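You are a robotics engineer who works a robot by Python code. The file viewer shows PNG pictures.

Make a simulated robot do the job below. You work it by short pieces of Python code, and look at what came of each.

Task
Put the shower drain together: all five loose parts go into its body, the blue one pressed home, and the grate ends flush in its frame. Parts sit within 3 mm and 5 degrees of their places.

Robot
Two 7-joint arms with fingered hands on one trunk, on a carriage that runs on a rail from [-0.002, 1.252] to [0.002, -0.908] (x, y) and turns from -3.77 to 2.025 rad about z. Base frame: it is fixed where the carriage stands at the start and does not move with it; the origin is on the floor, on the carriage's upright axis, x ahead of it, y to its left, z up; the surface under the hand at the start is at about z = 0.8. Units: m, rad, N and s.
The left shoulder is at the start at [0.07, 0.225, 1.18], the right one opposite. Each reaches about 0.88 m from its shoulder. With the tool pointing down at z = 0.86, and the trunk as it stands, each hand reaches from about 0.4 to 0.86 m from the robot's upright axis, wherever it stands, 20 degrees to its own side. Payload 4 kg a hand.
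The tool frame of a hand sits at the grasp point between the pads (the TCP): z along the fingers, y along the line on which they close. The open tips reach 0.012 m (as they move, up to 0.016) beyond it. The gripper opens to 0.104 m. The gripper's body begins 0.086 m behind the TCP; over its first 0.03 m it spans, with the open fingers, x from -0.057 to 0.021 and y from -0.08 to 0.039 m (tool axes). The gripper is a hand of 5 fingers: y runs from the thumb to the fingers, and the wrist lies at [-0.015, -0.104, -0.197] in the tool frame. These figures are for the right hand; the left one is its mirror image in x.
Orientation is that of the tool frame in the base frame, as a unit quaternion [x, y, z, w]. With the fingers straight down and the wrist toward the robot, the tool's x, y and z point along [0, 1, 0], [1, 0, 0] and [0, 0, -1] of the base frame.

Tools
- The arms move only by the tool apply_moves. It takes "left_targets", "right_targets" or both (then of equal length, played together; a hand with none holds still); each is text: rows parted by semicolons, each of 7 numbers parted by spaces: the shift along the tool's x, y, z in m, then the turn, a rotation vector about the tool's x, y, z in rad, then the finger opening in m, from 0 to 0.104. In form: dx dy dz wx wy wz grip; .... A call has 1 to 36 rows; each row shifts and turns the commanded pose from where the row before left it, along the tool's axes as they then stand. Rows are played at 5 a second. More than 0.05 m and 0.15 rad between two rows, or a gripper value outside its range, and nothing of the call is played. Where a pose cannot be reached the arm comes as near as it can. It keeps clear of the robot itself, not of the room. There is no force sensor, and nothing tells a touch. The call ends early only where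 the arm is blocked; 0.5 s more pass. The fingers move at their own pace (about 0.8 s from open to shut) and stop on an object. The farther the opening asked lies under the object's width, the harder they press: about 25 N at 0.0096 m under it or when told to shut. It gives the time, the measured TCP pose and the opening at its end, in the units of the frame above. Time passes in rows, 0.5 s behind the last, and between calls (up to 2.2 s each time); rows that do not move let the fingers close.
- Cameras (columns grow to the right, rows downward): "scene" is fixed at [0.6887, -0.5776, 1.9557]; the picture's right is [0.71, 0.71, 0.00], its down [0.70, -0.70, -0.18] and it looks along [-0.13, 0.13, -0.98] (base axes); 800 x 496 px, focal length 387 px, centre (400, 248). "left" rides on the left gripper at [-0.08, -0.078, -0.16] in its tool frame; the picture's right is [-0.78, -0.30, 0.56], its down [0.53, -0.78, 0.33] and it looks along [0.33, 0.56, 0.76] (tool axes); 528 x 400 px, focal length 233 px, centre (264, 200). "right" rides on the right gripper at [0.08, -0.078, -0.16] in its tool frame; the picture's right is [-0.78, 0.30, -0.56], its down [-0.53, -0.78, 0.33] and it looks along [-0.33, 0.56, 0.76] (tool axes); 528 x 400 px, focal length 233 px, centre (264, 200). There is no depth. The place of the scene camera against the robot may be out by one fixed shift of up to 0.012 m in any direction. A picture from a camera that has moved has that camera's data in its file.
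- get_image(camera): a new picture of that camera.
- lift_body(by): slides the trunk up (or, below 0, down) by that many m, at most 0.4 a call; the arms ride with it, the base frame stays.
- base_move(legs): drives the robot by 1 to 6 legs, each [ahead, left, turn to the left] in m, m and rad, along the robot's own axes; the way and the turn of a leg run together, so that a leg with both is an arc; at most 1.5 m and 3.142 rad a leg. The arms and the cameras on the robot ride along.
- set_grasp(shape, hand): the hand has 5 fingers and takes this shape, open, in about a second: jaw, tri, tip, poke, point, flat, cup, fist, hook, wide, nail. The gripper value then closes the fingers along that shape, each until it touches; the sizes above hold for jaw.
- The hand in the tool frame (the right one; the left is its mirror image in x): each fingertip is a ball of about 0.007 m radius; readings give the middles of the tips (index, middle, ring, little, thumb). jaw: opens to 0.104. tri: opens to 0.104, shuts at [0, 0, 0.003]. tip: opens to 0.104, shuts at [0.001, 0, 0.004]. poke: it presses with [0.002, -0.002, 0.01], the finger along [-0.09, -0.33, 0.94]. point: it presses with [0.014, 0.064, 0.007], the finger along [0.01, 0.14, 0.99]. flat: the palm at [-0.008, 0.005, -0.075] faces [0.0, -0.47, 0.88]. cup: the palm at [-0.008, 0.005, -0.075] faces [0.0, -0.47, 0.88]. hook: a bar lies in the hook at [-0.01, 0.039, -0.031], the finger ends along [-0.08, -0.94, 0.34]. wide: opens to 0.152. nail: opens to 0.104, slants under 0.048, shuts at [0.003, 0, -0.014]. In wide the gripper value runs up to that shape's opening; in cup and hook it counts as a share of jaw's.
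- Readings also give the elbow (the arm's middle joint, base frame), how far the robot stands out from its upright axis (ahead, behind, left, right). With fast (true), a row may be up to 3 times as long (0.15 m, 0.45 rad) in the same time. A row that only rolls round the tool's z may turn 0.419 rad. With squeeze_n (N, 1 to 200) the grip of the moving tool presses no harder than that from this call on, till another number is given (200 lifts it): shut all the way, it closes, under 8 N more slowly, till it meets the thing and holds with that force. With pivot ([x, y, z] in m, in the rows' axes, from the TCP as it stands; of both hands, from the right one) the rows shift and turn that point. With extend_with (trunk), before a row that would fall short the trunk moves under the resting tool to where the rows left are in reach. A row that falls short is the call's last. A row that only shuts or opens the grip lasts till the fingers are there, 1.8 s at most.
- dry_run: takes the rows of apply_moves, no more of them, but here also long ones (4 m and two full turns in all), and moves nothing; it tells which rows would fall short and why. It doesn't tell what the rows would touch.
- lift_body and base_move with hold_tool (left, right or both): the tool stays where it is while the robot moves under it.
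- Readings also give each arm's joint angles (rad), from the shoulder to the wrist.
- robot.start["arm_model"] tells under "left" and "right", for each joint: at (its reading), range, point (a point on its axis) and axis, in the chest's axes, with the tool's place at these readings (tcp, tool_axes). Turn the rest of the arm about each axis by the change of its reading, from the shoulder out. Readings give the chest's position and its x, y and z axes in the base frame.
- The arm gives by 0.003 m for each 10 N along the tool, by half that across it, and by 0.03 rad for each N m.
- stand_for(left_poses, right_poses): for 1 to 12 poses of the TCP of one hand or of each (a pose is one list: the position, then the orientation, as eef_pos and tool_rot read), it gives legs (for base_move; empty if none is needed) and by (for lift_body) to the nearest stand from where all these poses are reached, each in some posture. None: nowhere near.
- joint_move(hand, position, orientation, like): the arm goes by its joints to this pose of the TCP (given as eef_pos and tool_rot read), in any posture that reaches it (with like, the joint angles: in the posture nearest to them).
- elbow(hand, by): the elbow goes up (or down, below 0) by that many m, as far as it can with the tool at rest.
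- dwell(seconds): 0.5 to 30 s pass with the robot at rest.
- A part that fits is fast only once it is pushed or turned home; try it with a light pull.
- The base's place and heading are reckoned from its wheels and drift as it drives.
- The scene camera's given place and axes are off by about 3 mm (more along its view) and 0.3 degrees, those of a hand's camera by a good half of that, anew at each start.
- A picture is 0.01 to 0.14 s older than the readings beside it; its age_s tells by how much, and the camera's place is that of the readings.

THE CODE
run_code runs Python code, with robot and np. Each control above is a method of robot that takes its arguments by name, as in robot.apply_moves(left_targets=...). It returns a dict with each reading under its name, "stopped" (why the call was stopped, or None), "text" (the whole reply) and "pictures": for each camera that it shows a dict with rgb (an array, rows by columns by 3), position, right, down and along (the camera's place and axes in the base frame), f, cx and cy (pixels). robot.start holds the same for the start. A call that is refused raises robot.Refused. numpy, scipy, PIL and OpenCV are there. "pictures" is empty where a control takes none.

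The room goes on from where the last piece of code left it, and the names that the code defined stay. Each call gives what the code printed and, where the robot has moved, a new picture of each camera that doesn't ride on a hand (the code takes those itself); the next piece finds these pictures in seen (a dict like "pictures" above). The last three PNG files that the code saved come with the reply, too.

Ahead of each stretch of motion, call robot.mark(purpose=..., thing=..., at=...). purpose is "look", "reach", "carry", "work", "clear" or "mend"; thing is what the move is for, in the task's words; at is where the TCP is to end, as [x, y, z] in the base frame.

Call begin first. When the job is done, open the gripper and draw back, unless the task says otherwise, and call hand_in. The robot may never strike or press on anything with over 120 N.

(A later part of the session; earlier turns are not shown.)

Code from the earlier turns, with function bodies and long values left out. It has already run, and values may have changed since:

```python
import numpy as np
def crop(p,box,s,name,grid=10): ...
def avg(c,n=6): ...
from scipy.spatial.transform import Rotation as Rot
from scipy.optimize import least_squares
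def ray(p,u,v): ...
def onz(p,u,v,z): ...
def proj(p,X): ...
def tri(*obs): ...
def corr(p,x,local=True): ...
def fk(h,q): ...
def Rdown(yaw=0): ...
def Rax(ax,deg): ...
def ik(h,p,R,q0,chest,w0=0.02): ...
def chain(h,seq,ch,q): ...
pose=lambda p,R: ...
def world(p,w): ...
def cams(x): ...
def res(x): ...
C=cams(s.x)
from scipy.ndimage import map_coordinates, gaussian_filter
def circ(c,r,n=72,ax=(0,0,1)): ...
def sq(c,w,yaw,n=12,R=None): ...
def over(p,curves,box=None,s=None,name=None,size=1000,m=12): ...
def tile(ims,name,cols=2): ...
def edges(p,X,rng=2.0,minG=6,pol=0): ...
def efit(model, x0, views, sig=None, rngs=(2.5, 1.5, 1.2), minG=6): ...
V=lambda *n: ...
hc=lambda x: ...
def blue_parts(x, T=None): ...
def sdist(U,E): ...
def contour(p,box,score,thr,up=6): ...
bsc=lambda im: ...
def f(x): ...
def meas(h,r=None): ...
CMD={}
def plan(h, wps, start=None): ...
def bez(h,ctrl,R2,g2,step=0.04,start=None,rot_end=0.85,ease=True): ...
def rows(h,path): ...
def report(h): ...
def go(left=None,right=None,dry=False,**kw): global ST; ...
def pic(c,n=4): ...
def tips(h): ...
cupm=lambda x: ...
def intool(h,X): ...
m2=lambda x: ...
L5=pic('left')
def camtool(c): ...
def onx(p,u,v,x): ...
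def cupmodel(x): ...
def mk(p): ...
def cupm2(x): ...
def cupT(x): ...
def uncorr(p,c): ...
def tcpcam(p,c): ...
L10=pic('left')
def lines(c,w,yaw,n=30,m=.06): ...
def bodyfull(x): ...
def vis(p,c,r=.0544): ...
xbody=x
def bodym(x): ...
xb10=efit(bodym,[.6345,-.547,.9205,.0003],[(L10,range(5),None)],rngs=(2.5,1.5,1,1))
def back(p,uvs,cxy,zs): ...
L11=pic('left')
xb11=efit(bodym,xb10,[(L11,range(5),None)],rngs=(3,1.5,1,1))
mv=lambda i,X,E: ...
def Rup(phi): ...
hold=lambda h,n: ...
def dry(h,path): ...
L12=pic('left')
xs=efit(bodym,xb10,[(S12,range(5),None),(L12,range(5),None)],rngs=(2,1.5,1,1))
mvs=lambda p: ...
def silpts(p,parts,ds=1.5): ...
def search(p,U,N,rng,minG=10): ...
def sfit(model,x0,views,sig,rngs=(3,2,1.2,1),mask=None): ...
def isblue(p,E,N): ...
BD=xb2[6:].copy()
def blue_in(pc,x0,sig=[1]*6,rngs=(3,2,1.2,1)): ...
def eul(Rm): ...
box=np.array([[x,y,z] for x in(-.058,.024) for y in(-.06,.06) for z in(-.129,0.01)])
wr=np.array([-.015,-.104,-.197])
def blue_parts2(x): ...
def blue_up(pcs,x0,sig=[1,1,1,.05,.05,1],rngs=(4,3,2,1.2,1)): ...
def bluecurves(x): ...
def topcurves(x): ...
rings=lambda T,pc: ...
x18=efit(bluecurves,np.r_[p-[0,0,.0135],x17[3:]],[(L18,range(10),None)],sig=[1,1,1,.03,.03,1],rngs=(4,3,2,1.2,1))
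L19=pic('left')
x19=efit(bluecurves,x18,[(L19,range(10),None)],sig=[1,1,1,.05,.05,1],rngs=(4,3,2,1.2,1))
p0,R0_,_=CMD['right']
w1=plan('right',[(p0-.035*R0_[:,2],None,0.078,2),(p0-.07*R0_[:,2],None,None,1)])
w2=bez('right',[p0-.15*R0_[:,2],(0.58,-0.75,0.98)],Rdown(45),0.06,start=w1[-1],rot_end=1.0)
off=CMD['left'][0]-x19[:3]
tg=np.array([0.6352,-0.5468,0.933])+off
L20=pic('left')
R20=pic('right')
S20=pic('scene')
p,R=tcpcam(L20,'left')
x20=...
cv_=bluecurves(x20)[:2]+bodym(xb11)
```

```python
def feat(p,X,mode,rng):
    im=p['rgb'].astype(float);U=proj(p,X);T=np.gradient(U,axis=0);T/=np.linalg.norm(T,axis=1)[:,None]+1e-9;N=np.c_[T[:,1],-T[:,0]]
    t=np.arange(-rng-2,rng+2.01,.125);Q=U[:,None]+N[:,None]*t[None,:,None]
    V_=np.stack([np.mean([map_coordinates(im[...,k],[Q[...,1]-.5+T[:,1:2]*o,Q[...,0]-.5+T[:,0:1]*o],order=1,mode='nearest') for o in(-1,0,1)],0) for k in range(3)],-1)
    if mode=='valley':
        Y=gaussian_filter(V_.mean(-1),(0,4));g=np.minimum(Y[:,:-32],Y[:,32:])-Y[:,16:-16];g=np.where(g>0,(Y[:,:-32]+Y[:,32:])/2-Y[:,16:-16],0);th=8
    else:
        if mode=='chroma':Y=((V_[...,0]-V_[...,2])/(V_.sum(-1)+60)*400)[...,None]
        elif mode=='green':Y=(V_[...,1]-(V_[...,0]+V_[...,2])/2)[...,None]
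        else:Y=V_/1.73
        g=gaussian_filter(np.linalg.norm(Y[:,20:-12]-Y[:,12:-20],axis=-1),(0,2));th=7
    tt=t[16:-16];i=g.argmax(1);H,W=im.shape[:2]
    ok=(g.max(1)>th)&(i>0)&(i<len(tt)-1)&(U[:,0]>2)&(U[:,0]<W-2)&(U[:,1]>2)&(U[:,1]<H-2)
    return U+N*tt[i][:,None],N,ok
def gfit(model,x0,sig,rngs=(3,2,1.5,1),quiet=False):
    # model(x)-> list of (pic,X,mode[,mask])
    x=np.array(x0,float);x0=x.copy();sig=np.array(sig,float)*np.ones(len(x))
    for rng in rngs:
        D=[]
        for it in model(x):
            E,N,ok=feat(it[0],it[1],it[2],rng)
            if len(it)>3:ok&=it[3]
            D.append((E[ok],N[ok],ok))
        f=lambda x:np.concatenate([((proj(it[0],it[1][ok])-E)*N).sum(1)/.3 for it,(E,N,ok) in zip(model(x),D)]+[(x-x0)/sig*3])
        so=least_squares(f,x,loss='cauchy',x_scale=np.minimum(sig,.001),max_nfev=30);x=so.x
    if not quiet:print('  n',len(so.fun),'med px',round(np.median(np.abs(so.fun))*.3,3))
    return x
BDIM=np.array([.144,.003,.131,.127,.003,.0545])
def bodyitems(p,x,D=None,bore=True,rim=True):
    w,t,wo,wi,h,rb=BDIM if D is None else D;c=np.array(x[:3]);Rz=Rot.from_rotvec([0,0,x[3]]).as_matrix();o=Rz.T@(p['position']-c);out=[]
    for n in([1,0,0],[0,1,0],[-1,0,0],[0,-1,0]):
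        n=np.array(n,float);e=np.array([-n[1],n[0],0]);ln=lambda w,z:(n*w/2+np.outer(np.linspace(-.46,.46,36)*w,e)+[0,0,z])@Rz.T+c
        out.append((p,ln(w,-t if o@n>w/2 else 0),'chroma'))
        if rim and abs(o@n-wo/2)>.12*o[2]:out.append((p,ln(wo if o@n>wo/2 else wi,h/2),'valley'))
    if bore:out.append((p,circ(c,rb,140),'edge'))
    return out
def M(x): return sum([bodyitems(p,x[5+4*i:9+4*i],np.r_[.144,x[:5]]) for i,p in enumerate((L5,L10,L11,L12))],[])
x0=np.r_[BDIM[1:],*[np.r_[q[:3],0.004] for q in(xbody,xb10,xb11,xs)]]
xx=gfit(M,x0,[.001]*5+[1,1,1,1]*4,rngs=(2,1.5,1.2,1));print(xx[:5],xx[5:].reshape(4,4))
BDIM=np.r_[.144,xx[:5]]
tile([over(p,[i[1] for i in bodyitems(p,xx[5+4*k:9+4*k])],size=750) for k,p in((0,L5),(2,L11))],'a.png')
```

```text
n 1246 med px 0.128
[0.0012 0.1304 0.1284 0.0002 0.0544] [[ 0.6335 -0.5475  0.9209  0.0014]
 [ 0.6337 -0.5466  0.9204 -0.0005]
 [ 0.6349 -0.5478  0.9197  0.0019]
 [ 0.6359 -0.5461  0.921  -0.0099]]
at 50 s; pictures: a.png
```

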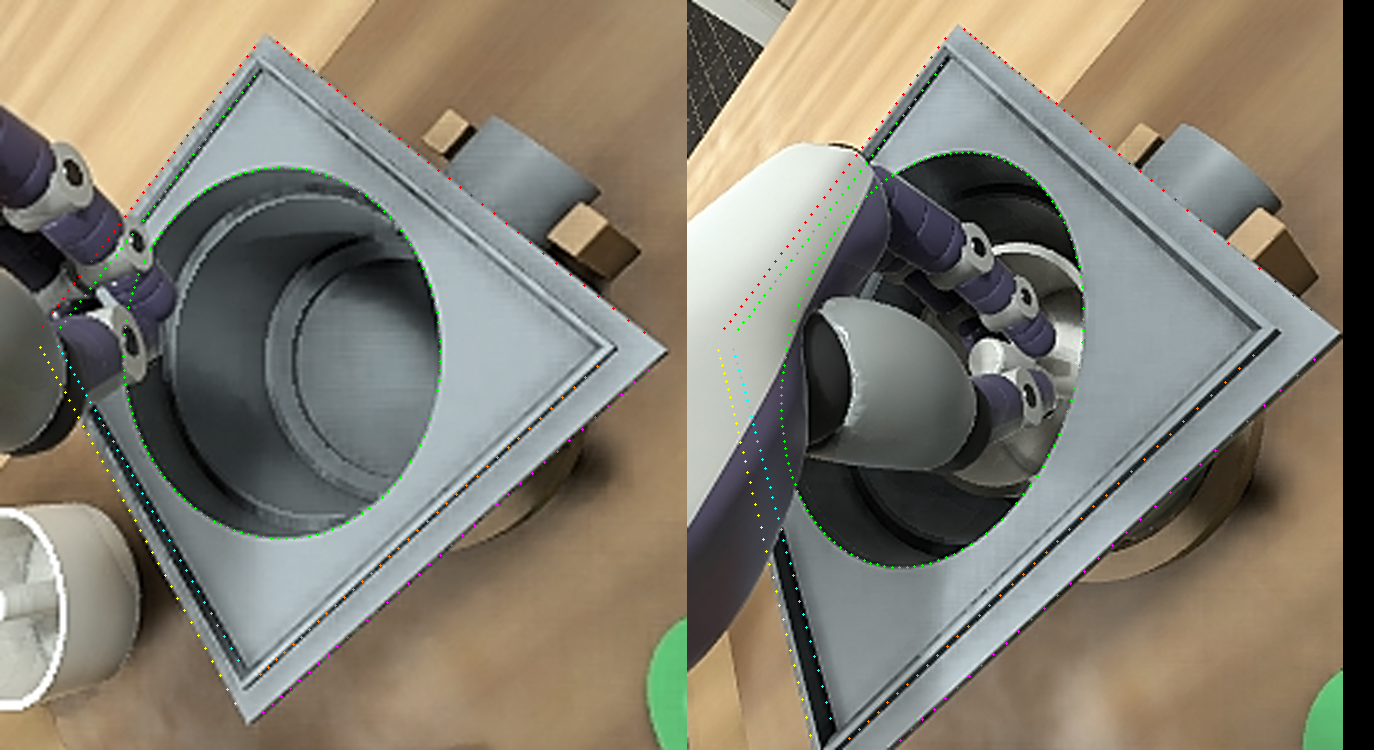

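```python
def M(x): return sum([bodyitems(p,x[2+4*i:6+4*i],np.r_[.144,x[0],.131,.127,.003,x[1]],rim=False) for i,p in enumerate((L5,L10,L11,L12))],[])
xx=gfit(M,np.r_[.002,.0545,xx[5:]],[.002]*2+[1,1,1,1]*4,rngs=(2,1.5,1.2,1));print(xx[:2],xx[2:].reshape(4,4))
BDIM=np.r_[.144,xx[0],.131,.127,.003,xx[1]]
B0=np.array([.6352,-.5466,.9205,0.])
def reg(p,x0=None,bore=False,sig=[.004,.004,.002,.02],rngs=(5,3,2,1.5,1)):
    x=gfit(lambda x:bodyitems(p,x,bore=bore,rim=False),B0 if x0 is None else x0,sig,rngs=rngs)
    print('  body seen at',x)
    Rz=Rot.from_rotvec([0,0,B0[3]-x[3]]).as_matrix();q=dict(p);q['position']=Rz@(p['position']-x[:3])+B0[:3]
    for k in('right','down','along'):q[k]=Rz@p[k]
    return q
Lr,Rr,Sr=reg(L20),reg(R20),reg(S20,sig=[.004,.004,.0005,.02],rngs=(2,1.5,1))
def blueitems(p,x,inner=True):
    a=Rot.from_rotvec([x[3],x[4],0]).as_matrix()[:,2];o=[(p,circ(x[:3],x[5],160,a),'edge')]
    if inner:o.append((p,circ(x[:3],x[6],70,a),'edge'))
    return o
x=gfit(lambda x:blueitems(Lr,x)+blueitems(Rr,x)+blueitems(Sr,x,False),[.6335,-.5468,.931,0,.02,.0536,.0255],[1,1,1,.05,.05,.001,.001],rngs=(4,3,2,1.5,1));print(x,'rel',x[:3]-B0[:3])
xl_=gfit(lambda y:blueitems(Lr,np.r_[y,x[5:]]),x[:5],[1,1,1,.05,.05],rngs=(2,1.5,1));print('left only',xl_[:3]-B0[:3],xl_[3:])
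xr_=gfit(lambda y:blueitems(Rr,np.r_[y,x[5:]]),x[:5],[1,1,1,.05,.05],rngs=(2,1.5,1));print('right only',xr_[:3]-B0[:3],xr_[3:])
tile([over(q,[i[1] for i in blueitems(q,x)+bodyitems(q,B0,rim=False)],size=750) for q in(Lr,Rr,Sr)],'a.png');xbl=x
```

```text
n 916 med px 0.129
[0.0007 0.0543] [[ 0.6335 -0.5475  0.9209  0.001 ]
 [ 0.6337 -0.5466  0.9204  0.0003]
 [ 0.6348 -0.5478  0.9199  0.0025]
 [ 0.6357 -0.546   0.9213 -0.0098]]
  n 100 med px 0.164
  body seen at [ 0.6362 -0.5471  0.9207 -0.0136]
  n 106 med px 0.108
  body seen at [ 0.6357 -0.5481  0.9205 -0.0084]
  n 115 med px 0.135
  body seen at [ 0.6372 -0.5466  0.9206 -0.0075]
  n 468 med px 0.128
[ 0.6311 -0.5464  0.929  -0.0069  0.0098  0.0538  0.0258] rel [-0.0041  0.0002  0.0085]
  n 166 med px 0.134
left only [-0.0043  0.0002  0.0091] [-0.006   0.0165]
  n 214 med px 0.121
right only [-0.0048 -0.0003  0.0091] [-0.0096  0.0088]
at 50 s; pictures: a.png
```

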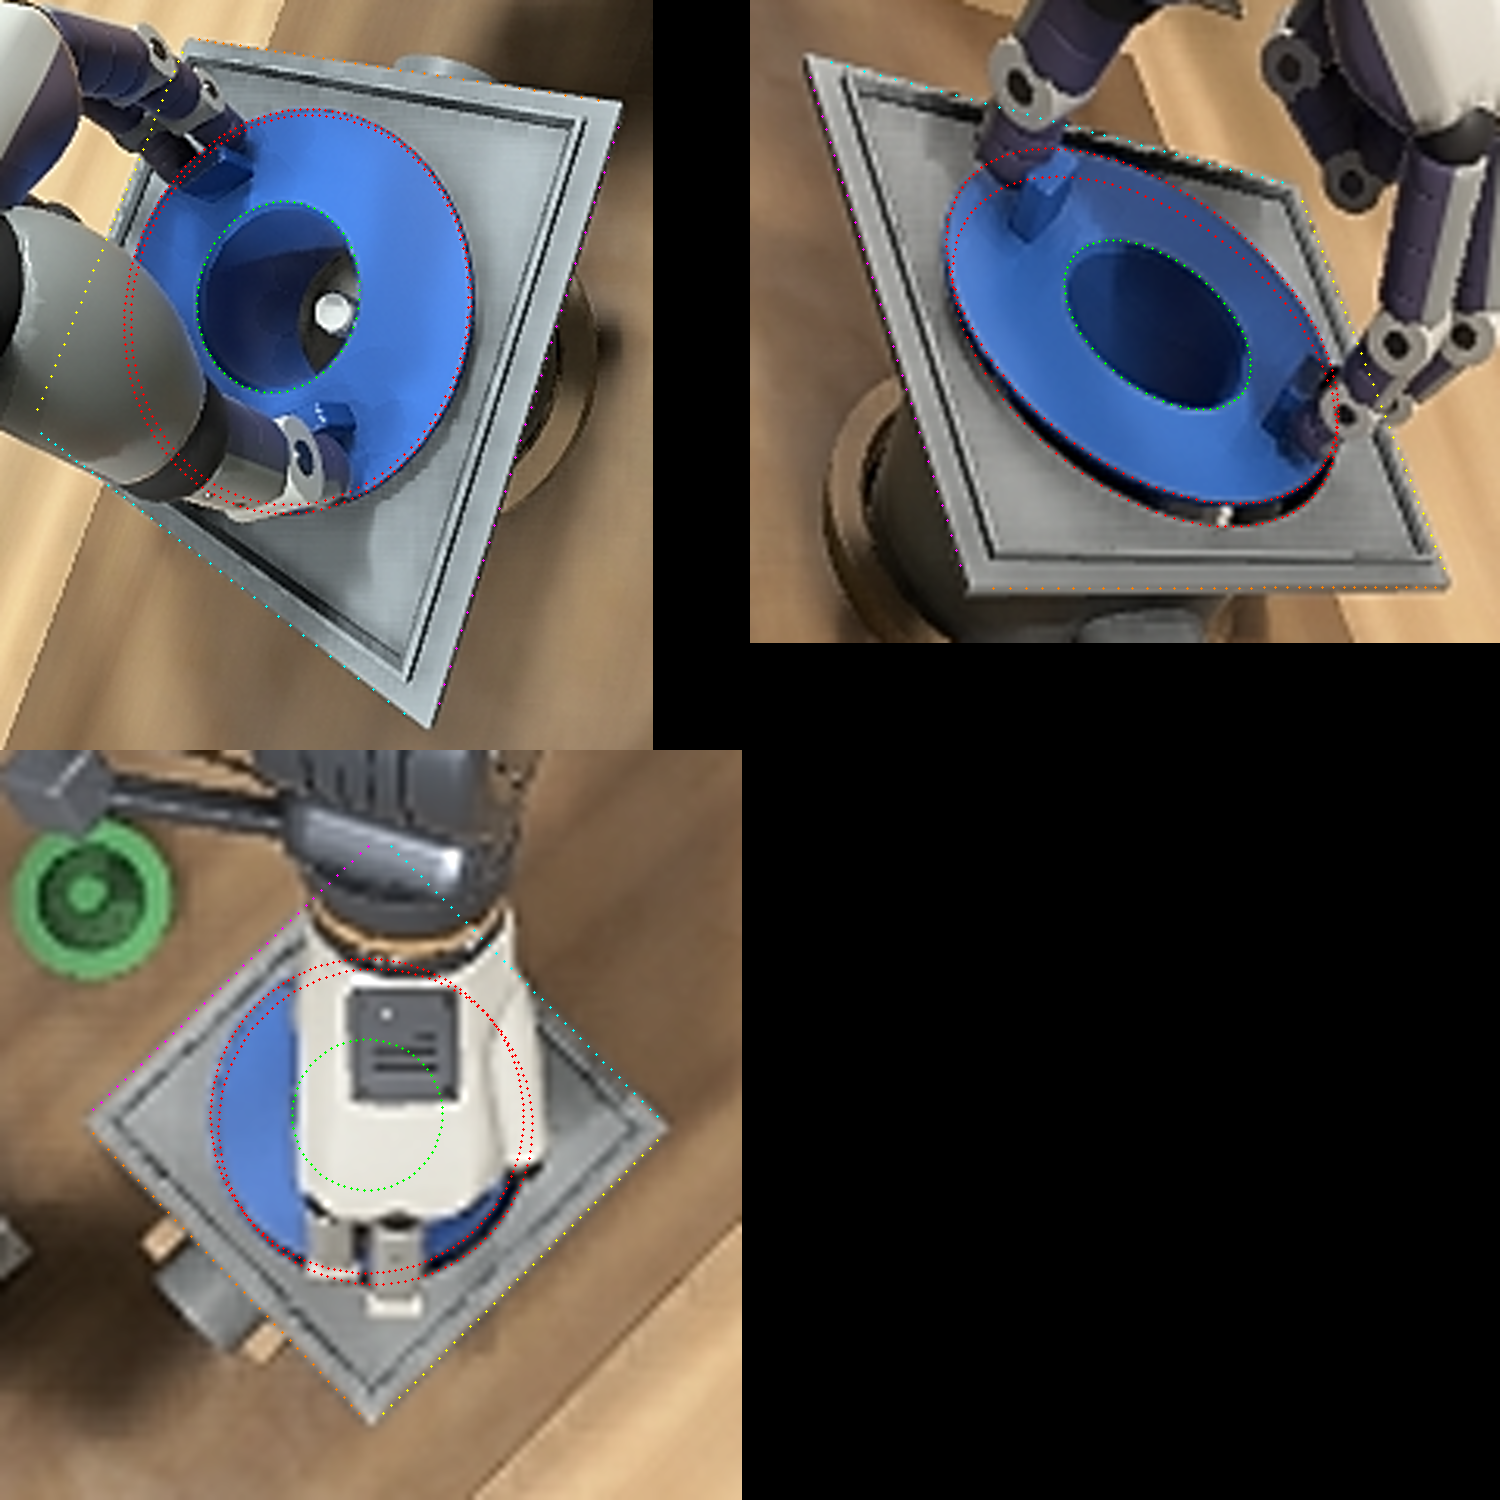

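```python
go(left=plan('left',[(CMD['left'][0]+[0.0043,0,-0.002],None,None,1)]))
def blue_rel(x0,bore=False,show=True):
    global Lr,Rr,Sr
    Lr,Rr,Sr=reg(pic('left'),[.636,-.547,.9205,-.01],bore),reg(pic('right'),[.636,-.548,.9205,-.01],bore),reg(pic('scene'),[.637,-.5466,.9205,-.01],bore,sig=[.004,.004,.0005,.02],rngs=(2,1.5,1))
    fx=lambda y:np.r_[y,.0538,.0258]
    x=gfit(lambda y:blueitems(Lr,fx(y))+blueitems(Rr,fx(y))+blueitems(Sr,fx(y),False),x0,[1,1,1,.05,.05],rngs=(3,2,1.5,1));print('rel',x[:3]-B0[:3],'tilt deg',np.degrees(x[3:]))
    for nm,q in(('L',Lr),('R',Rr)):
        y=gfit(lambda y:blueitems(q,fx(y)),x,[1,1,1,.05,.05],rngs=(2,1.5,1),quiet=True);print(nm,y[:3]-B0[:3],np.degrees(y[3:]))
    if show:tile([over(q,[i[1] for i in blueitems(q,fx(x))+bodyitems(q,B0,rim=False,bore=False)],size=750) for q in(Lr,Rr)],'a.png')
    return x
x21=blue_rel(xbl[:5]+[.0043,0,-.002,0,0])
```

```text
t 51.0 rows 1 stopped None chest [0.0007, -0.4496, 1.1821]
["left joints allow a turn about the tool's z of: [0.175, -1.745]"]
left pos [ 0.6395 -0.5479  0.9411] err mm [-3.2 -2.4 -0.8] rot err deg [0.06 0.15 0.01] grip 0.0812 q [1.499, 0.176, -1.592, 1.255, -1.873, 0.915, -2.726] elbow [0.4119, -0.1886, 1.1591] 
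  tips [[-0.0088, 0.0437, 0.004], [0.0079, 0.0451, 0.0039], [0.0246, -0.0035, -0.065], [0.0368, -0.0067, -0.0704], [-0.0002, -0.0481, 0.0041]]
  n 102 med px 0.184
  body seen at [ 0.6362 -0.5477  0.9209 -0.0126]
  n 104 med px 0.09
  body seen at [ 0.6356 -0.5481  0.9204 -0.0086]
  n 114 med px 0.125
  body seen at [ 0.6371 -0.5466  0.9206 -0.0082]
  n 452 med px 0.153
rel [0.0008 0.0002 0.0079] tilt deg [-0.5122  0.4546]
L [0.0005 0.0002 0.0086] [-0.4387  1.1478]
R [-0.0001 -0.001   0.0091] [-0.835   0.4114]
at 51 s; pictures: scene, a.png
```

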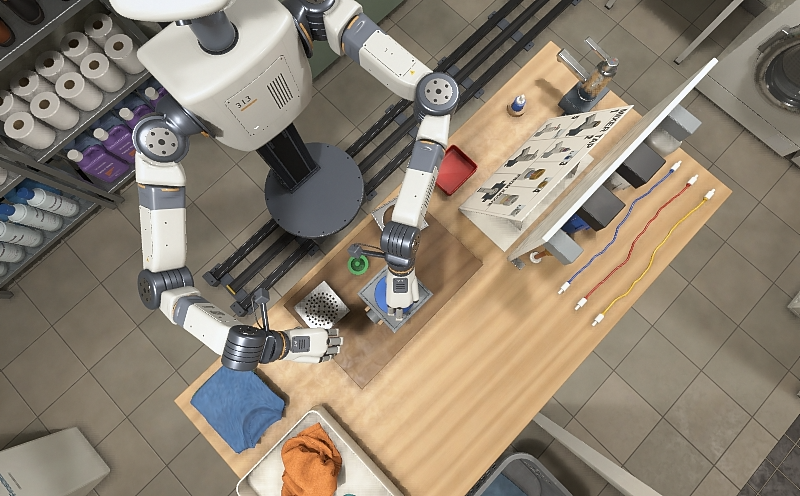

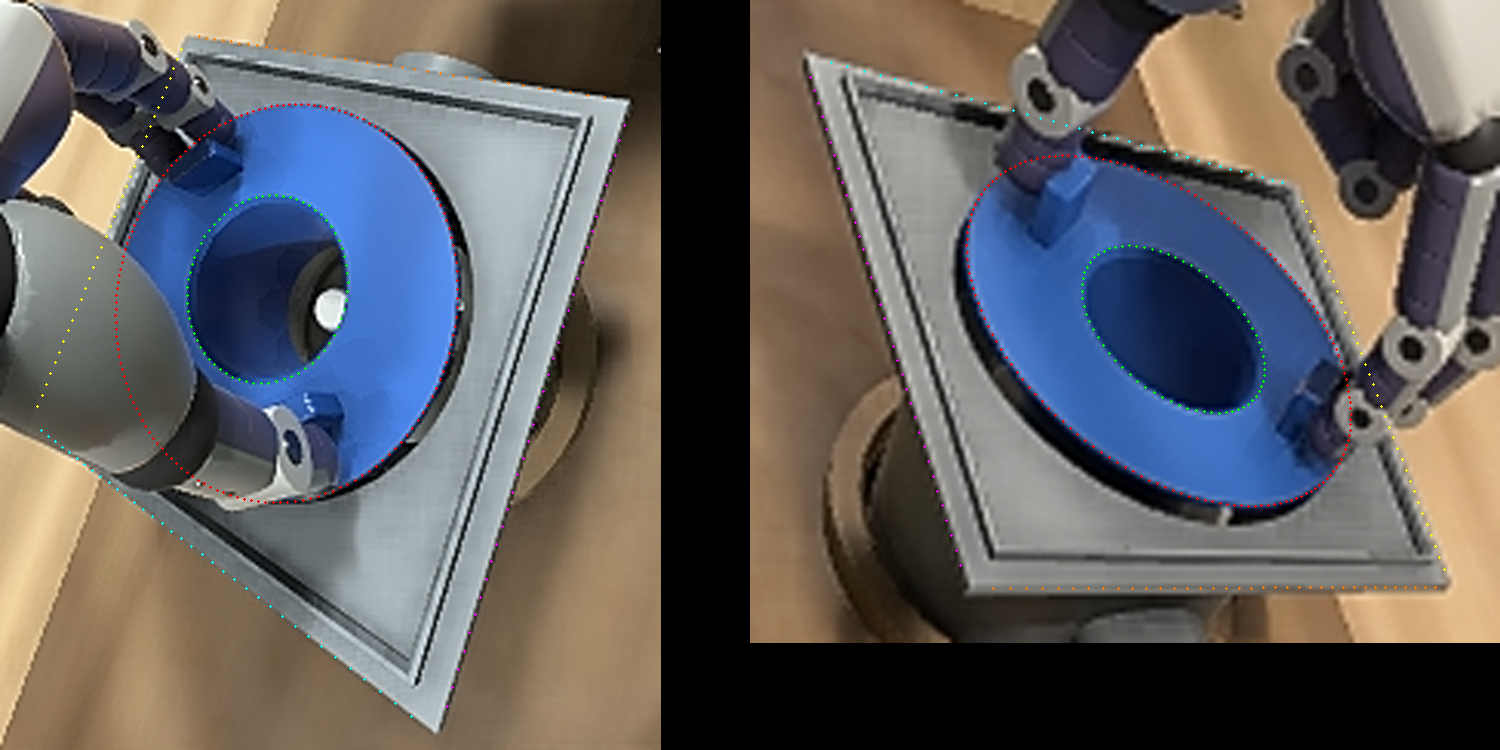

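```python
go(left=plan('left',[(CMD['left'][0]+[-0.0003,0,-0.013],None,None,4)]))
x22=blue_rel(x21+[0,0,-.013,0,0])
```

```text
t 52.2 rows 4 stopped None chest [0.0007, -0.4496, 1.1821]
["left joints allow a turn about the tool's z of: [0.175, -1.745]"]
left pos [ 0.639  -0.5456  0.9287] err mm [-3.4 -0.1 -0.2] rot err deg [0.11 0.04 0.01] grip 0.0812 q [1.48, 0.178, -1.602, 1.253, -1.89, 0.897, -2.721] elbow [0.4094, -0.1898, 1.1484] 
  tips [[-0.0088, 0.0437, 0.004], [0.0079, 0.0451, 0.0039], [0.0246, -0.0035, -0.065], [0.0368, -0.0067, -0.0704], [-0.0002, -0.0481, 0.0041]]
  n 96 med px 0.166
  body seen at [ 0.635  -0.5461  0.9204 -0.012 ]
  n 94 med px 0.088
  body seen at [ 0.6357 -0.5481  0.9204 -0.0081]
  n 114 med px 0.13
  body seen at [ 0.6372 -0.5466  0.9206 -0.0072]
  n 394 med px 0.225
rel [-0.0004 -0.0005 -0.0021] tilt deg [-2.2818  1.9701]
L [-0.001  -0.     -0.0015] [0.3025 3.2778]
R [ 0.0003  0.0002 -0.0029] [-2.1976  1.677 ]
at 52 s; pictures: scene, a.png
```

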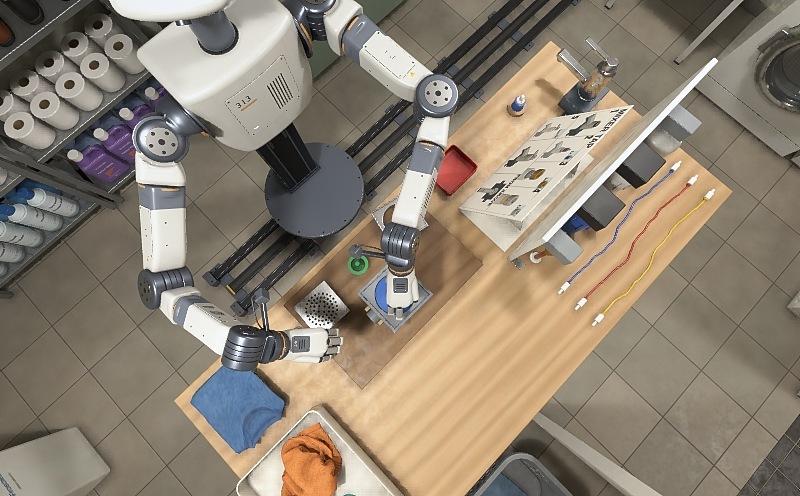

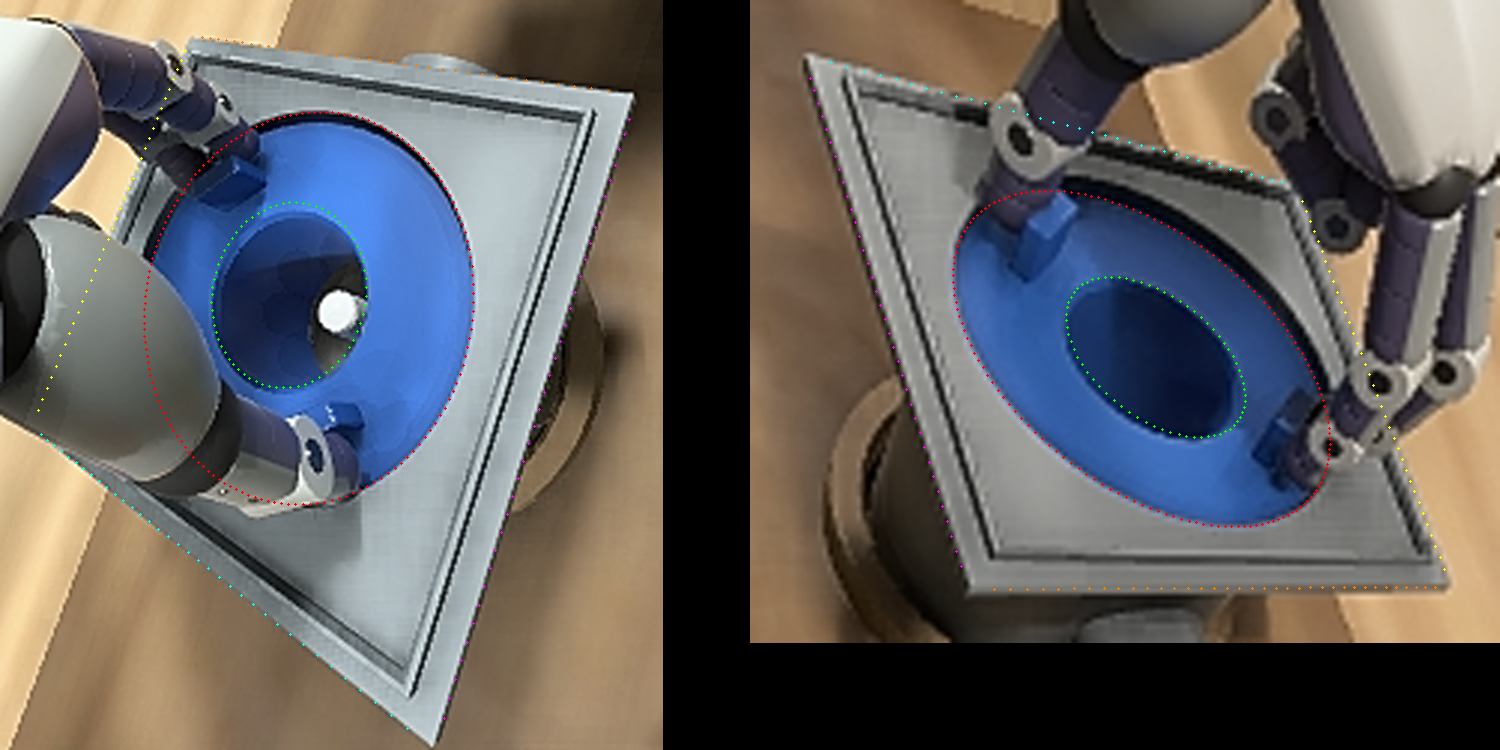

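```python
go(left=plan('left',[(CMD['left'][0]+[0,0,0.001],None,0.089,1),(None,None,None,1)]))
def blue_seat(z0,show=True):
    global Lr,Rr,Sr
    Lr,Rr,Sr=reg(pic('left'),[.636,-.547,.9205,-.01],True,rngs=(3,2,1.5,1)),reg(pic('right'),[.636,-.548,.9205,-.01],True,rngs=(3,2,1.5,1)),reg(pic('scene'),[.637,-.5466,.9205,-.01],True,sig=[.004,.004,.0005,.02],rngs=(2,1.5,1))
    def it(p,y):
        a=Rot.from_rotvec([y[3],y[4],0]).as_matrix()[:,2];o=[]
        for r,n in((.0538,160),(.0258,80)):
            X=circ(y[:3],r,n,a);c=np.array(p['position']);t=(B0[2]-c[2])/(X[:,2]-c[2]);Q=c+(X-c)*t[:,None]
            o.append((p,X,'chroma' if r>.05 else 'edge',np.linalg.norm(Q[:,:2]-B0[:2],axis=1)<.052))
        return o
    x=gfit(lambda y:it(Lr,y)+it(Rr,y),[B0[0],B0[1],B0[2]+z0,0,0],[.001,.001,1,.05,.05],rngs=(4,3,2,1.5,1));print('rel',x[:3]-B0[:3],'tilt deg',np.degrees(x[3:]))
    if show:tile([over(q,[i[1][i[3]] for i in it(q,x)]+[circ(B0[:3],.0544)],size=750) for q in(Lr,Rr)],'a.png')
    return x
x23=blue_seat(-.017)
```

```text
t 53.6 rows 2 stopped None chest [0.0004, -0.4494, 1.1821]
["left joints allow a turn about the tool's z of: [0.175, -1.745]"]
left pos [ 0.6411 -0.5459  0.9292] err mm [-1.3 -0.4 -0.7] rot err deg [ 0.04 -0.11  0.01] grip 0.0902 q [1.482, 0.175, -1.6, 1.251, -1.888, 0.897, -2.723] elbow [0.4137, -0.1916, 1.1554] 
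  tips [[-0.0086, 0.052, 0.0037], [0.0077, 0.0498, 0.0043], [0.0249, -0.0049, -0.0591], [0.0357, -0.0071, -0.0656], [0.0004, -0.0519, 0.0041]]
  n 193 med px 0.124
  body seen at [ 0.6372 -0.5476  0.9205 -0.0104]
  n 231 med px 0.123
  body seen at [ 0.6355 -0.5479  0.9209 -0.0115]
  n 197 med px 0.127
  body seen at [ 0.6371 -0.5466  0.9206 -0.0081]
  n 255 med px 0.249
rel [ 0.0002 -0.0001 -0.0163] tilt deg [ 0.8164 -1.277 ]
at 54 s; pictures: scene, a.png
```

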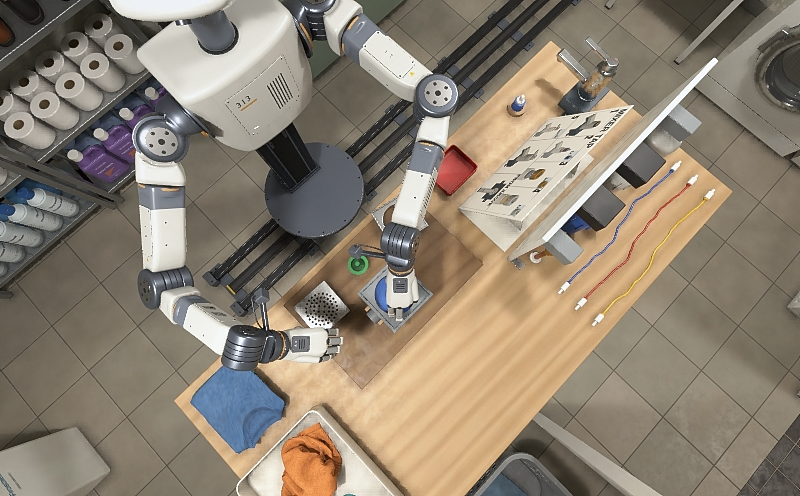

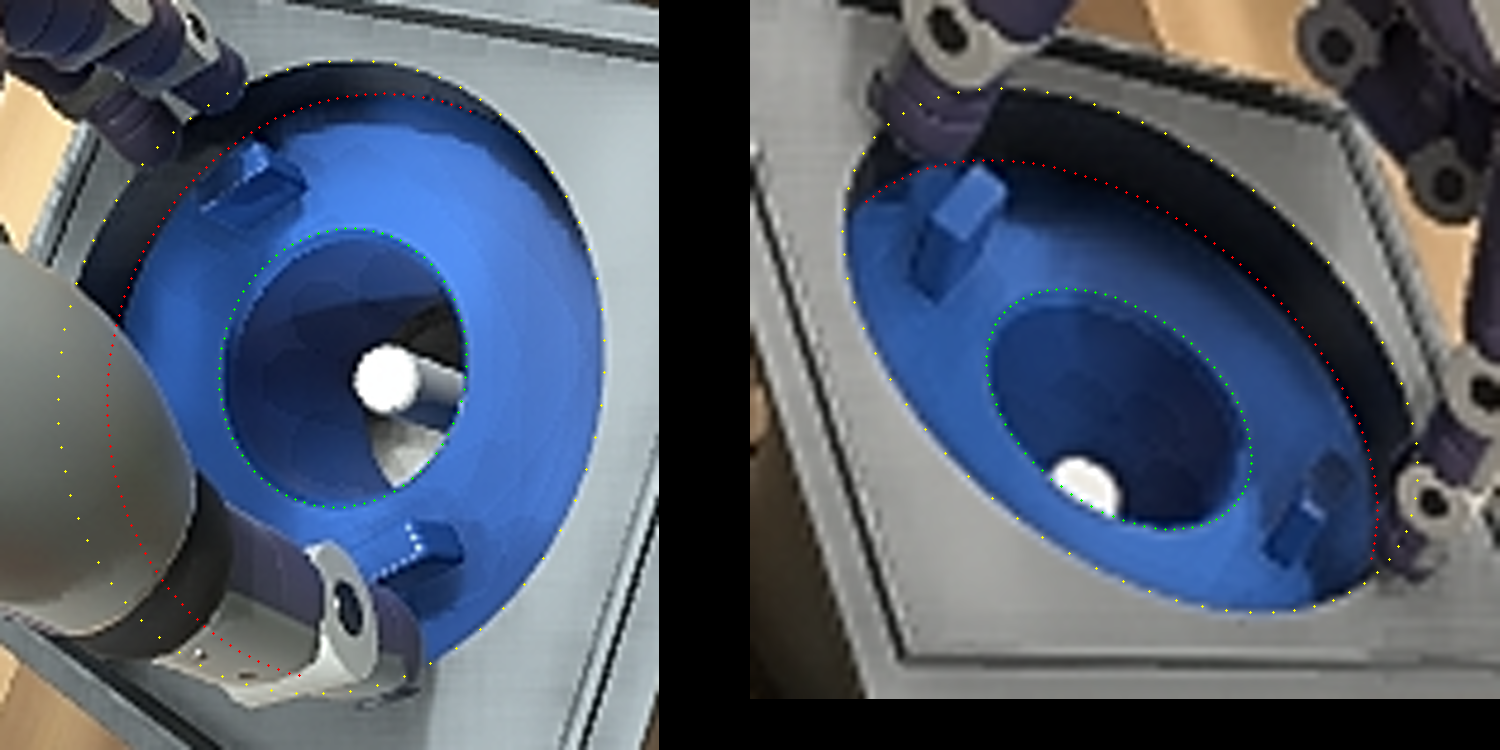

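```python
robot.mark(purpose="work",thing="blue dip tube (press home)",at=[0.6385,-0.5455,0.902])
p0=CMD['left'][0];c0=p0+[-.0035,0,0]
RP=Rdown(5)
pth=plan('left',[(c0+[0,0,.008],Rdown(-40),0.085,1),(c0+[0,0,.007],Rdown(-8),0.056,2),(c0+[0,0,.003],RP,0.055,1),(c0+[0,0,-.012],None,None,2),(c0+[0,0,-.027],None,None,5),(None,None,None,1)])
print([np.degrees(np.linalg.norm(Rot.from_matrix(a[1].T@b[1]).as_rotvec())).round(1) for a,b in zip(pth,pth[1:])])
pth=plan('left',[(c0+[0,0,.008],Rdown(-39),0.085,1),(c0+[0,0,.005],RP,0.055,6),(c0+[0,0,-.012],None,None,2),(c0+[0,0,-.027],None,None,5),(None,None,None,1)])
go(left=pth,squeeze_n=200)
x24=blue_seat(-.02)
print(tcpcam(pic('left'),'left')[0])
```

```text
[np.float64(16.0), np.float64(16.0), np.float64(13.0), np.float64(0.0), np.float64(0.0), np.float64(0.0), np.float64(0.0), np.float64(0.0), np.float64(0.0), np.float64(0.0), np.float64(0.0)]
t 56.7 rows 15 stopped None chest [-0.0016, -0.4499, 1.1834]
["left joints allow a turn about the tool's z of: [0.873, -0.873]"]
left pos [ 0.6366 -0.5466  0.9119] err mm [-2.3 -1.1  9. ] rot err deg [-0.48 -0.18  0.03] grip 0.0543 q [1.482, 0.012, -1.677, 1.232, -2.269, 1.318, -1.681] elbow [0.4109, -0.2459, 1.1501] 
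  tips [[-0.0092, 0.0351, 0.0043], [0.0088, 0.0336, 0.0039], [0.0249, -0.0068, -0.0558], [0.0352, -0.0075, -0.0622], [0.0001, -0.0344, 0.0034]]
  n 187 med px 0.128
  body seen at [ 0.6376 -0.5478  0.9216 -0.0088]
  n 218 med px 0.123
  body seen at [ 0.6359 -0.5481  0.9203 -0.0109]
  n 220 med px 0.134
  body seen at [ 0.6374 -0.5466  0.9206 -0.01  ]
  n 179 med px 0.253
rel [ 0.0018  0.0009 -0.0205] tilt deg [-2.9765 -3.1663]
[ 0.6379 -0.5455  0.9142]
at 57 s; pictures: scene, a.png
```

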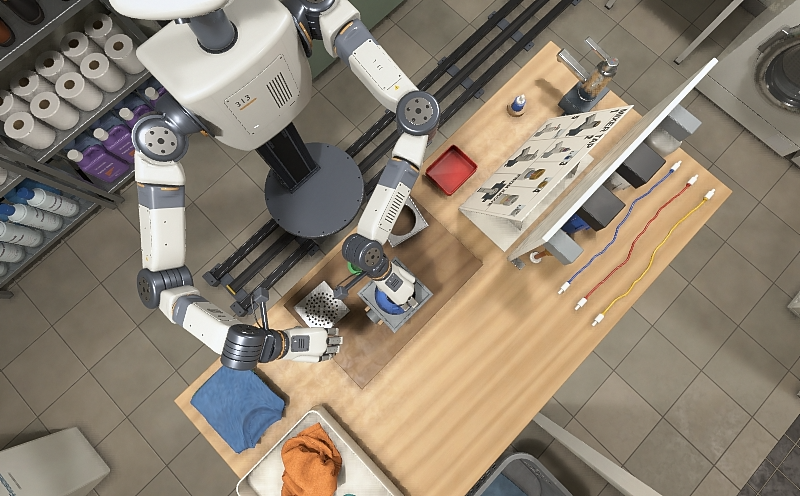

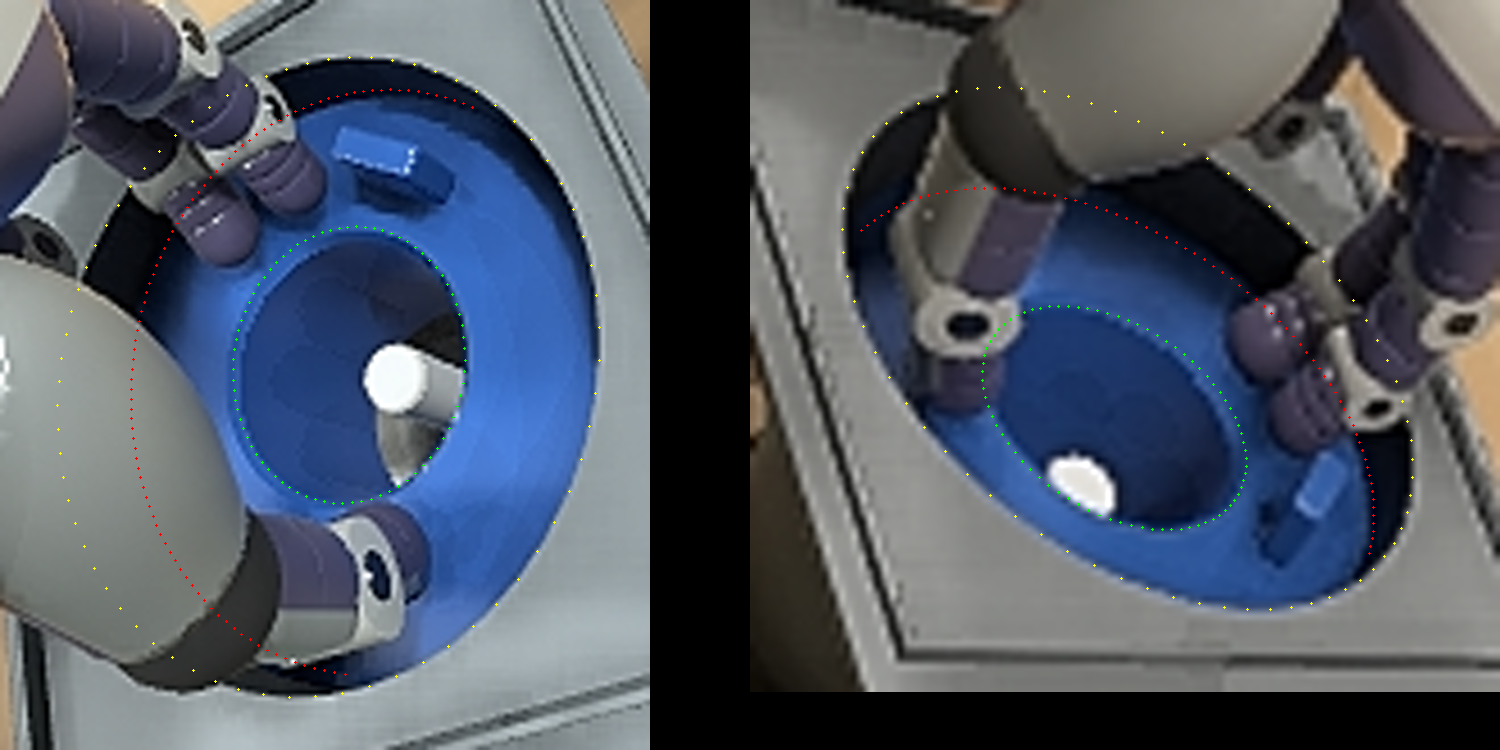

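```python
def bright(p,g=.55):
    q=dict(p);q['rgb']=(255*(p['rgb']/255.)**g).astype(np.uint8);return q
L24,R24,S24=Lr,Rr,Sr
def seatc(z,yaw=137):
    c=np.r_[B0[:2],B0[2]+z];return bluecurves(np.r_[c,0,0,np.radians(yaw)])
BD[0]=.0538;RIN=.0258
tile([over(bright(q),seatc(-.0205),size=900,m=6) for q in(L24,R24)],'a.png')
```

```text
at 57 s; pictures: a.png
```

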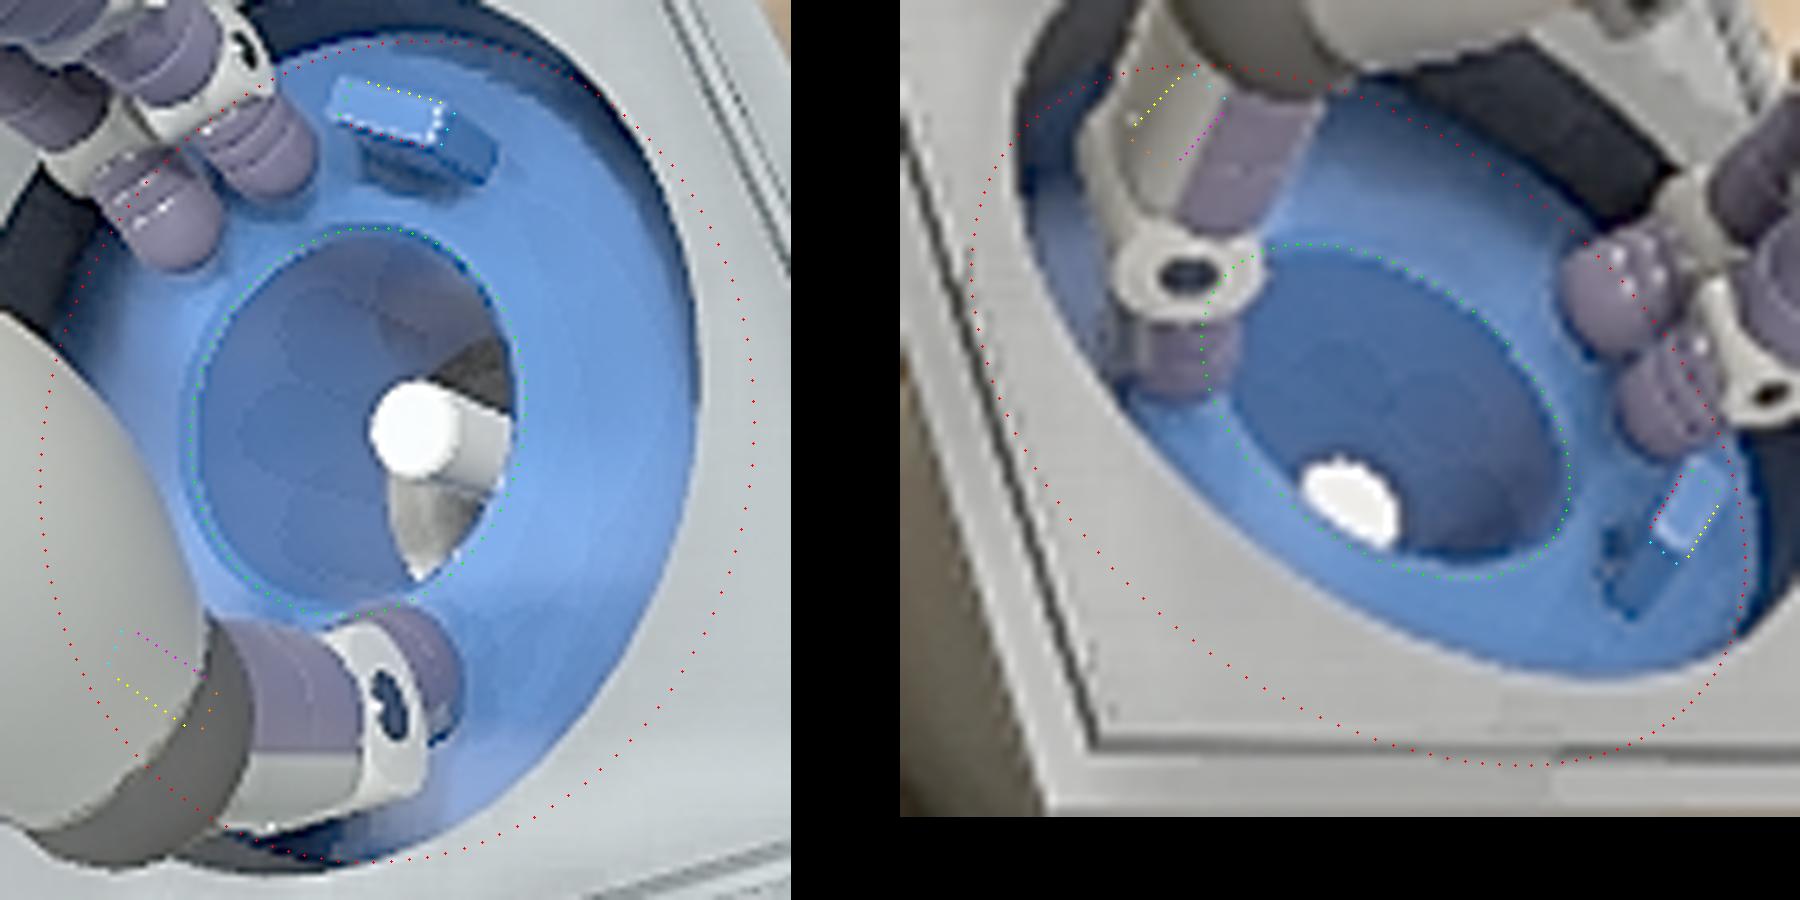

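```python
def hand_mask(p,X):
    U=proj(p,X);im=p['rgb'].astype(float);ok=np.ones(len(U),bool)
    for d in((0,0),(2,0),(-2,0),(0,2),(0,-2)):
        v=np.stack([map_coordinates(im[...,k],[U[:,1]-.5+d[1],U[:,0]-.5+d[0]],order=1,mode='nearest') for k in range(3)],-1)
        ok&=(v[:,1]>=v[:,0]-1)&((v[:,2]>v[:,0]+12)|(v.mean(1)<110))
    return ok
def seatfit(ps,x0,show='a.png',sig=[.0005,.0005,1,.05,.05,.1]):
    ps=[bright(p) for p in ps];mk_={}
    def it(k,p,y):
        o=[];c=np.array(p['position'])
        for j,X in enumerate(bluecurves(y)):
            if (k,j) not in mk_:
                t=(B0[2]-c[2])/(X[:,2]-c[2]);Q=c+(X-c)*t[:,None];mk_[k,j]=(np.linalg.norm(Q[:,:2]-B0[:2],axis=1)<.052)&hand_mask(p,X)
            o.append((p,X,'edge',mk_[k,j]))
        return o
    x=gfit(lambda y:sum([it(k,p,y) for k,p in enumerate(ps)],[]),x0,sig,rngs=(2.5,2,1.5,1,1))
    print('rel',x[:3]-B0[:3],'tilt',np.degrees(x[3:5]),'yaw',np.degrees(x[5]))
    if show:tile([over(p,[i[1][i[3]] for i in it(k,p,x) if i[3].any()]+[circ(B0[:3],.0544)],size=800,m=4) for k,p in enumerate(ps)],show)
    return x
x0=np.r_[B0[:2],B0[2]-.0185,0,0,np.radians(137)]
seatfit([L24],x0,None);seatfit([R24],x0,None);x24=seatfit([L24,R24],x0)
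# ledge
for nm,p,xb_ in(('L5',L5,xx[2:6]),('L12',L12,xx[14:18]),('R1',C['R1'],[.6351,-.5466,.9212,0]),('R0',C['R0'],[.6351,-.5466,.9212,0])):
    pb=bright(p);c=np.array(xb_[:3]);o=np.array(p['position'])
    def Ml(y):
        out=[]
        for r in(y[1],):
            X=circ(c-[0,0,y[0]],r,160);X0=circ(c-[0,0,.0236],.05,160);t=(c[2]-o[2])/(X0[:,2]-o[2]);Q=o+(X0-o)*t[:,None];out.append((pb,X,'edge',np.linalg.norm(Q[:,:2]-c[:2],axis=1)<.052))
        return out
    print(nm,gfit(Ml,[.0236,.05],[1,1],rngs=(1.5,1.2,1),quiet=True))
tile([over(bright(L5),[circ(xx[2:5]-[0,0,.0236],r,100) for r in(.05,.0544)],size=800,m=5),over(bright(C['R1']),[circ(np.array([.6351,-.5466,.9212-.0236]),r,100) for r in(.05,.0544)],box=(0,0,90,55),size=800)],'b.png')
```

```text
n 116 med px 0.137
rel [ 0.0023  0.0017 -0.022 ] tilt [ 0.2866 -1.6246] yaw 136.56530336546356
  n 95 med px 0.125
rel [ 0.     -0.     -0.0176] tilt [-0.4275 -0.5423] yaw 135.76124306603845
  n 212 med px 0.132
rel [ 0.0001  0.0004 -0.0178] tilt [-0.3712 -0.2369] yaw 135.49402268317644
L5 [0.0231 0.0496]
L12 [0.0234 0.0501]
R1 [0.023  0.0501]
R0 [0.0242 0.0503]
at 57 s; pictures: a.png, b.png
```

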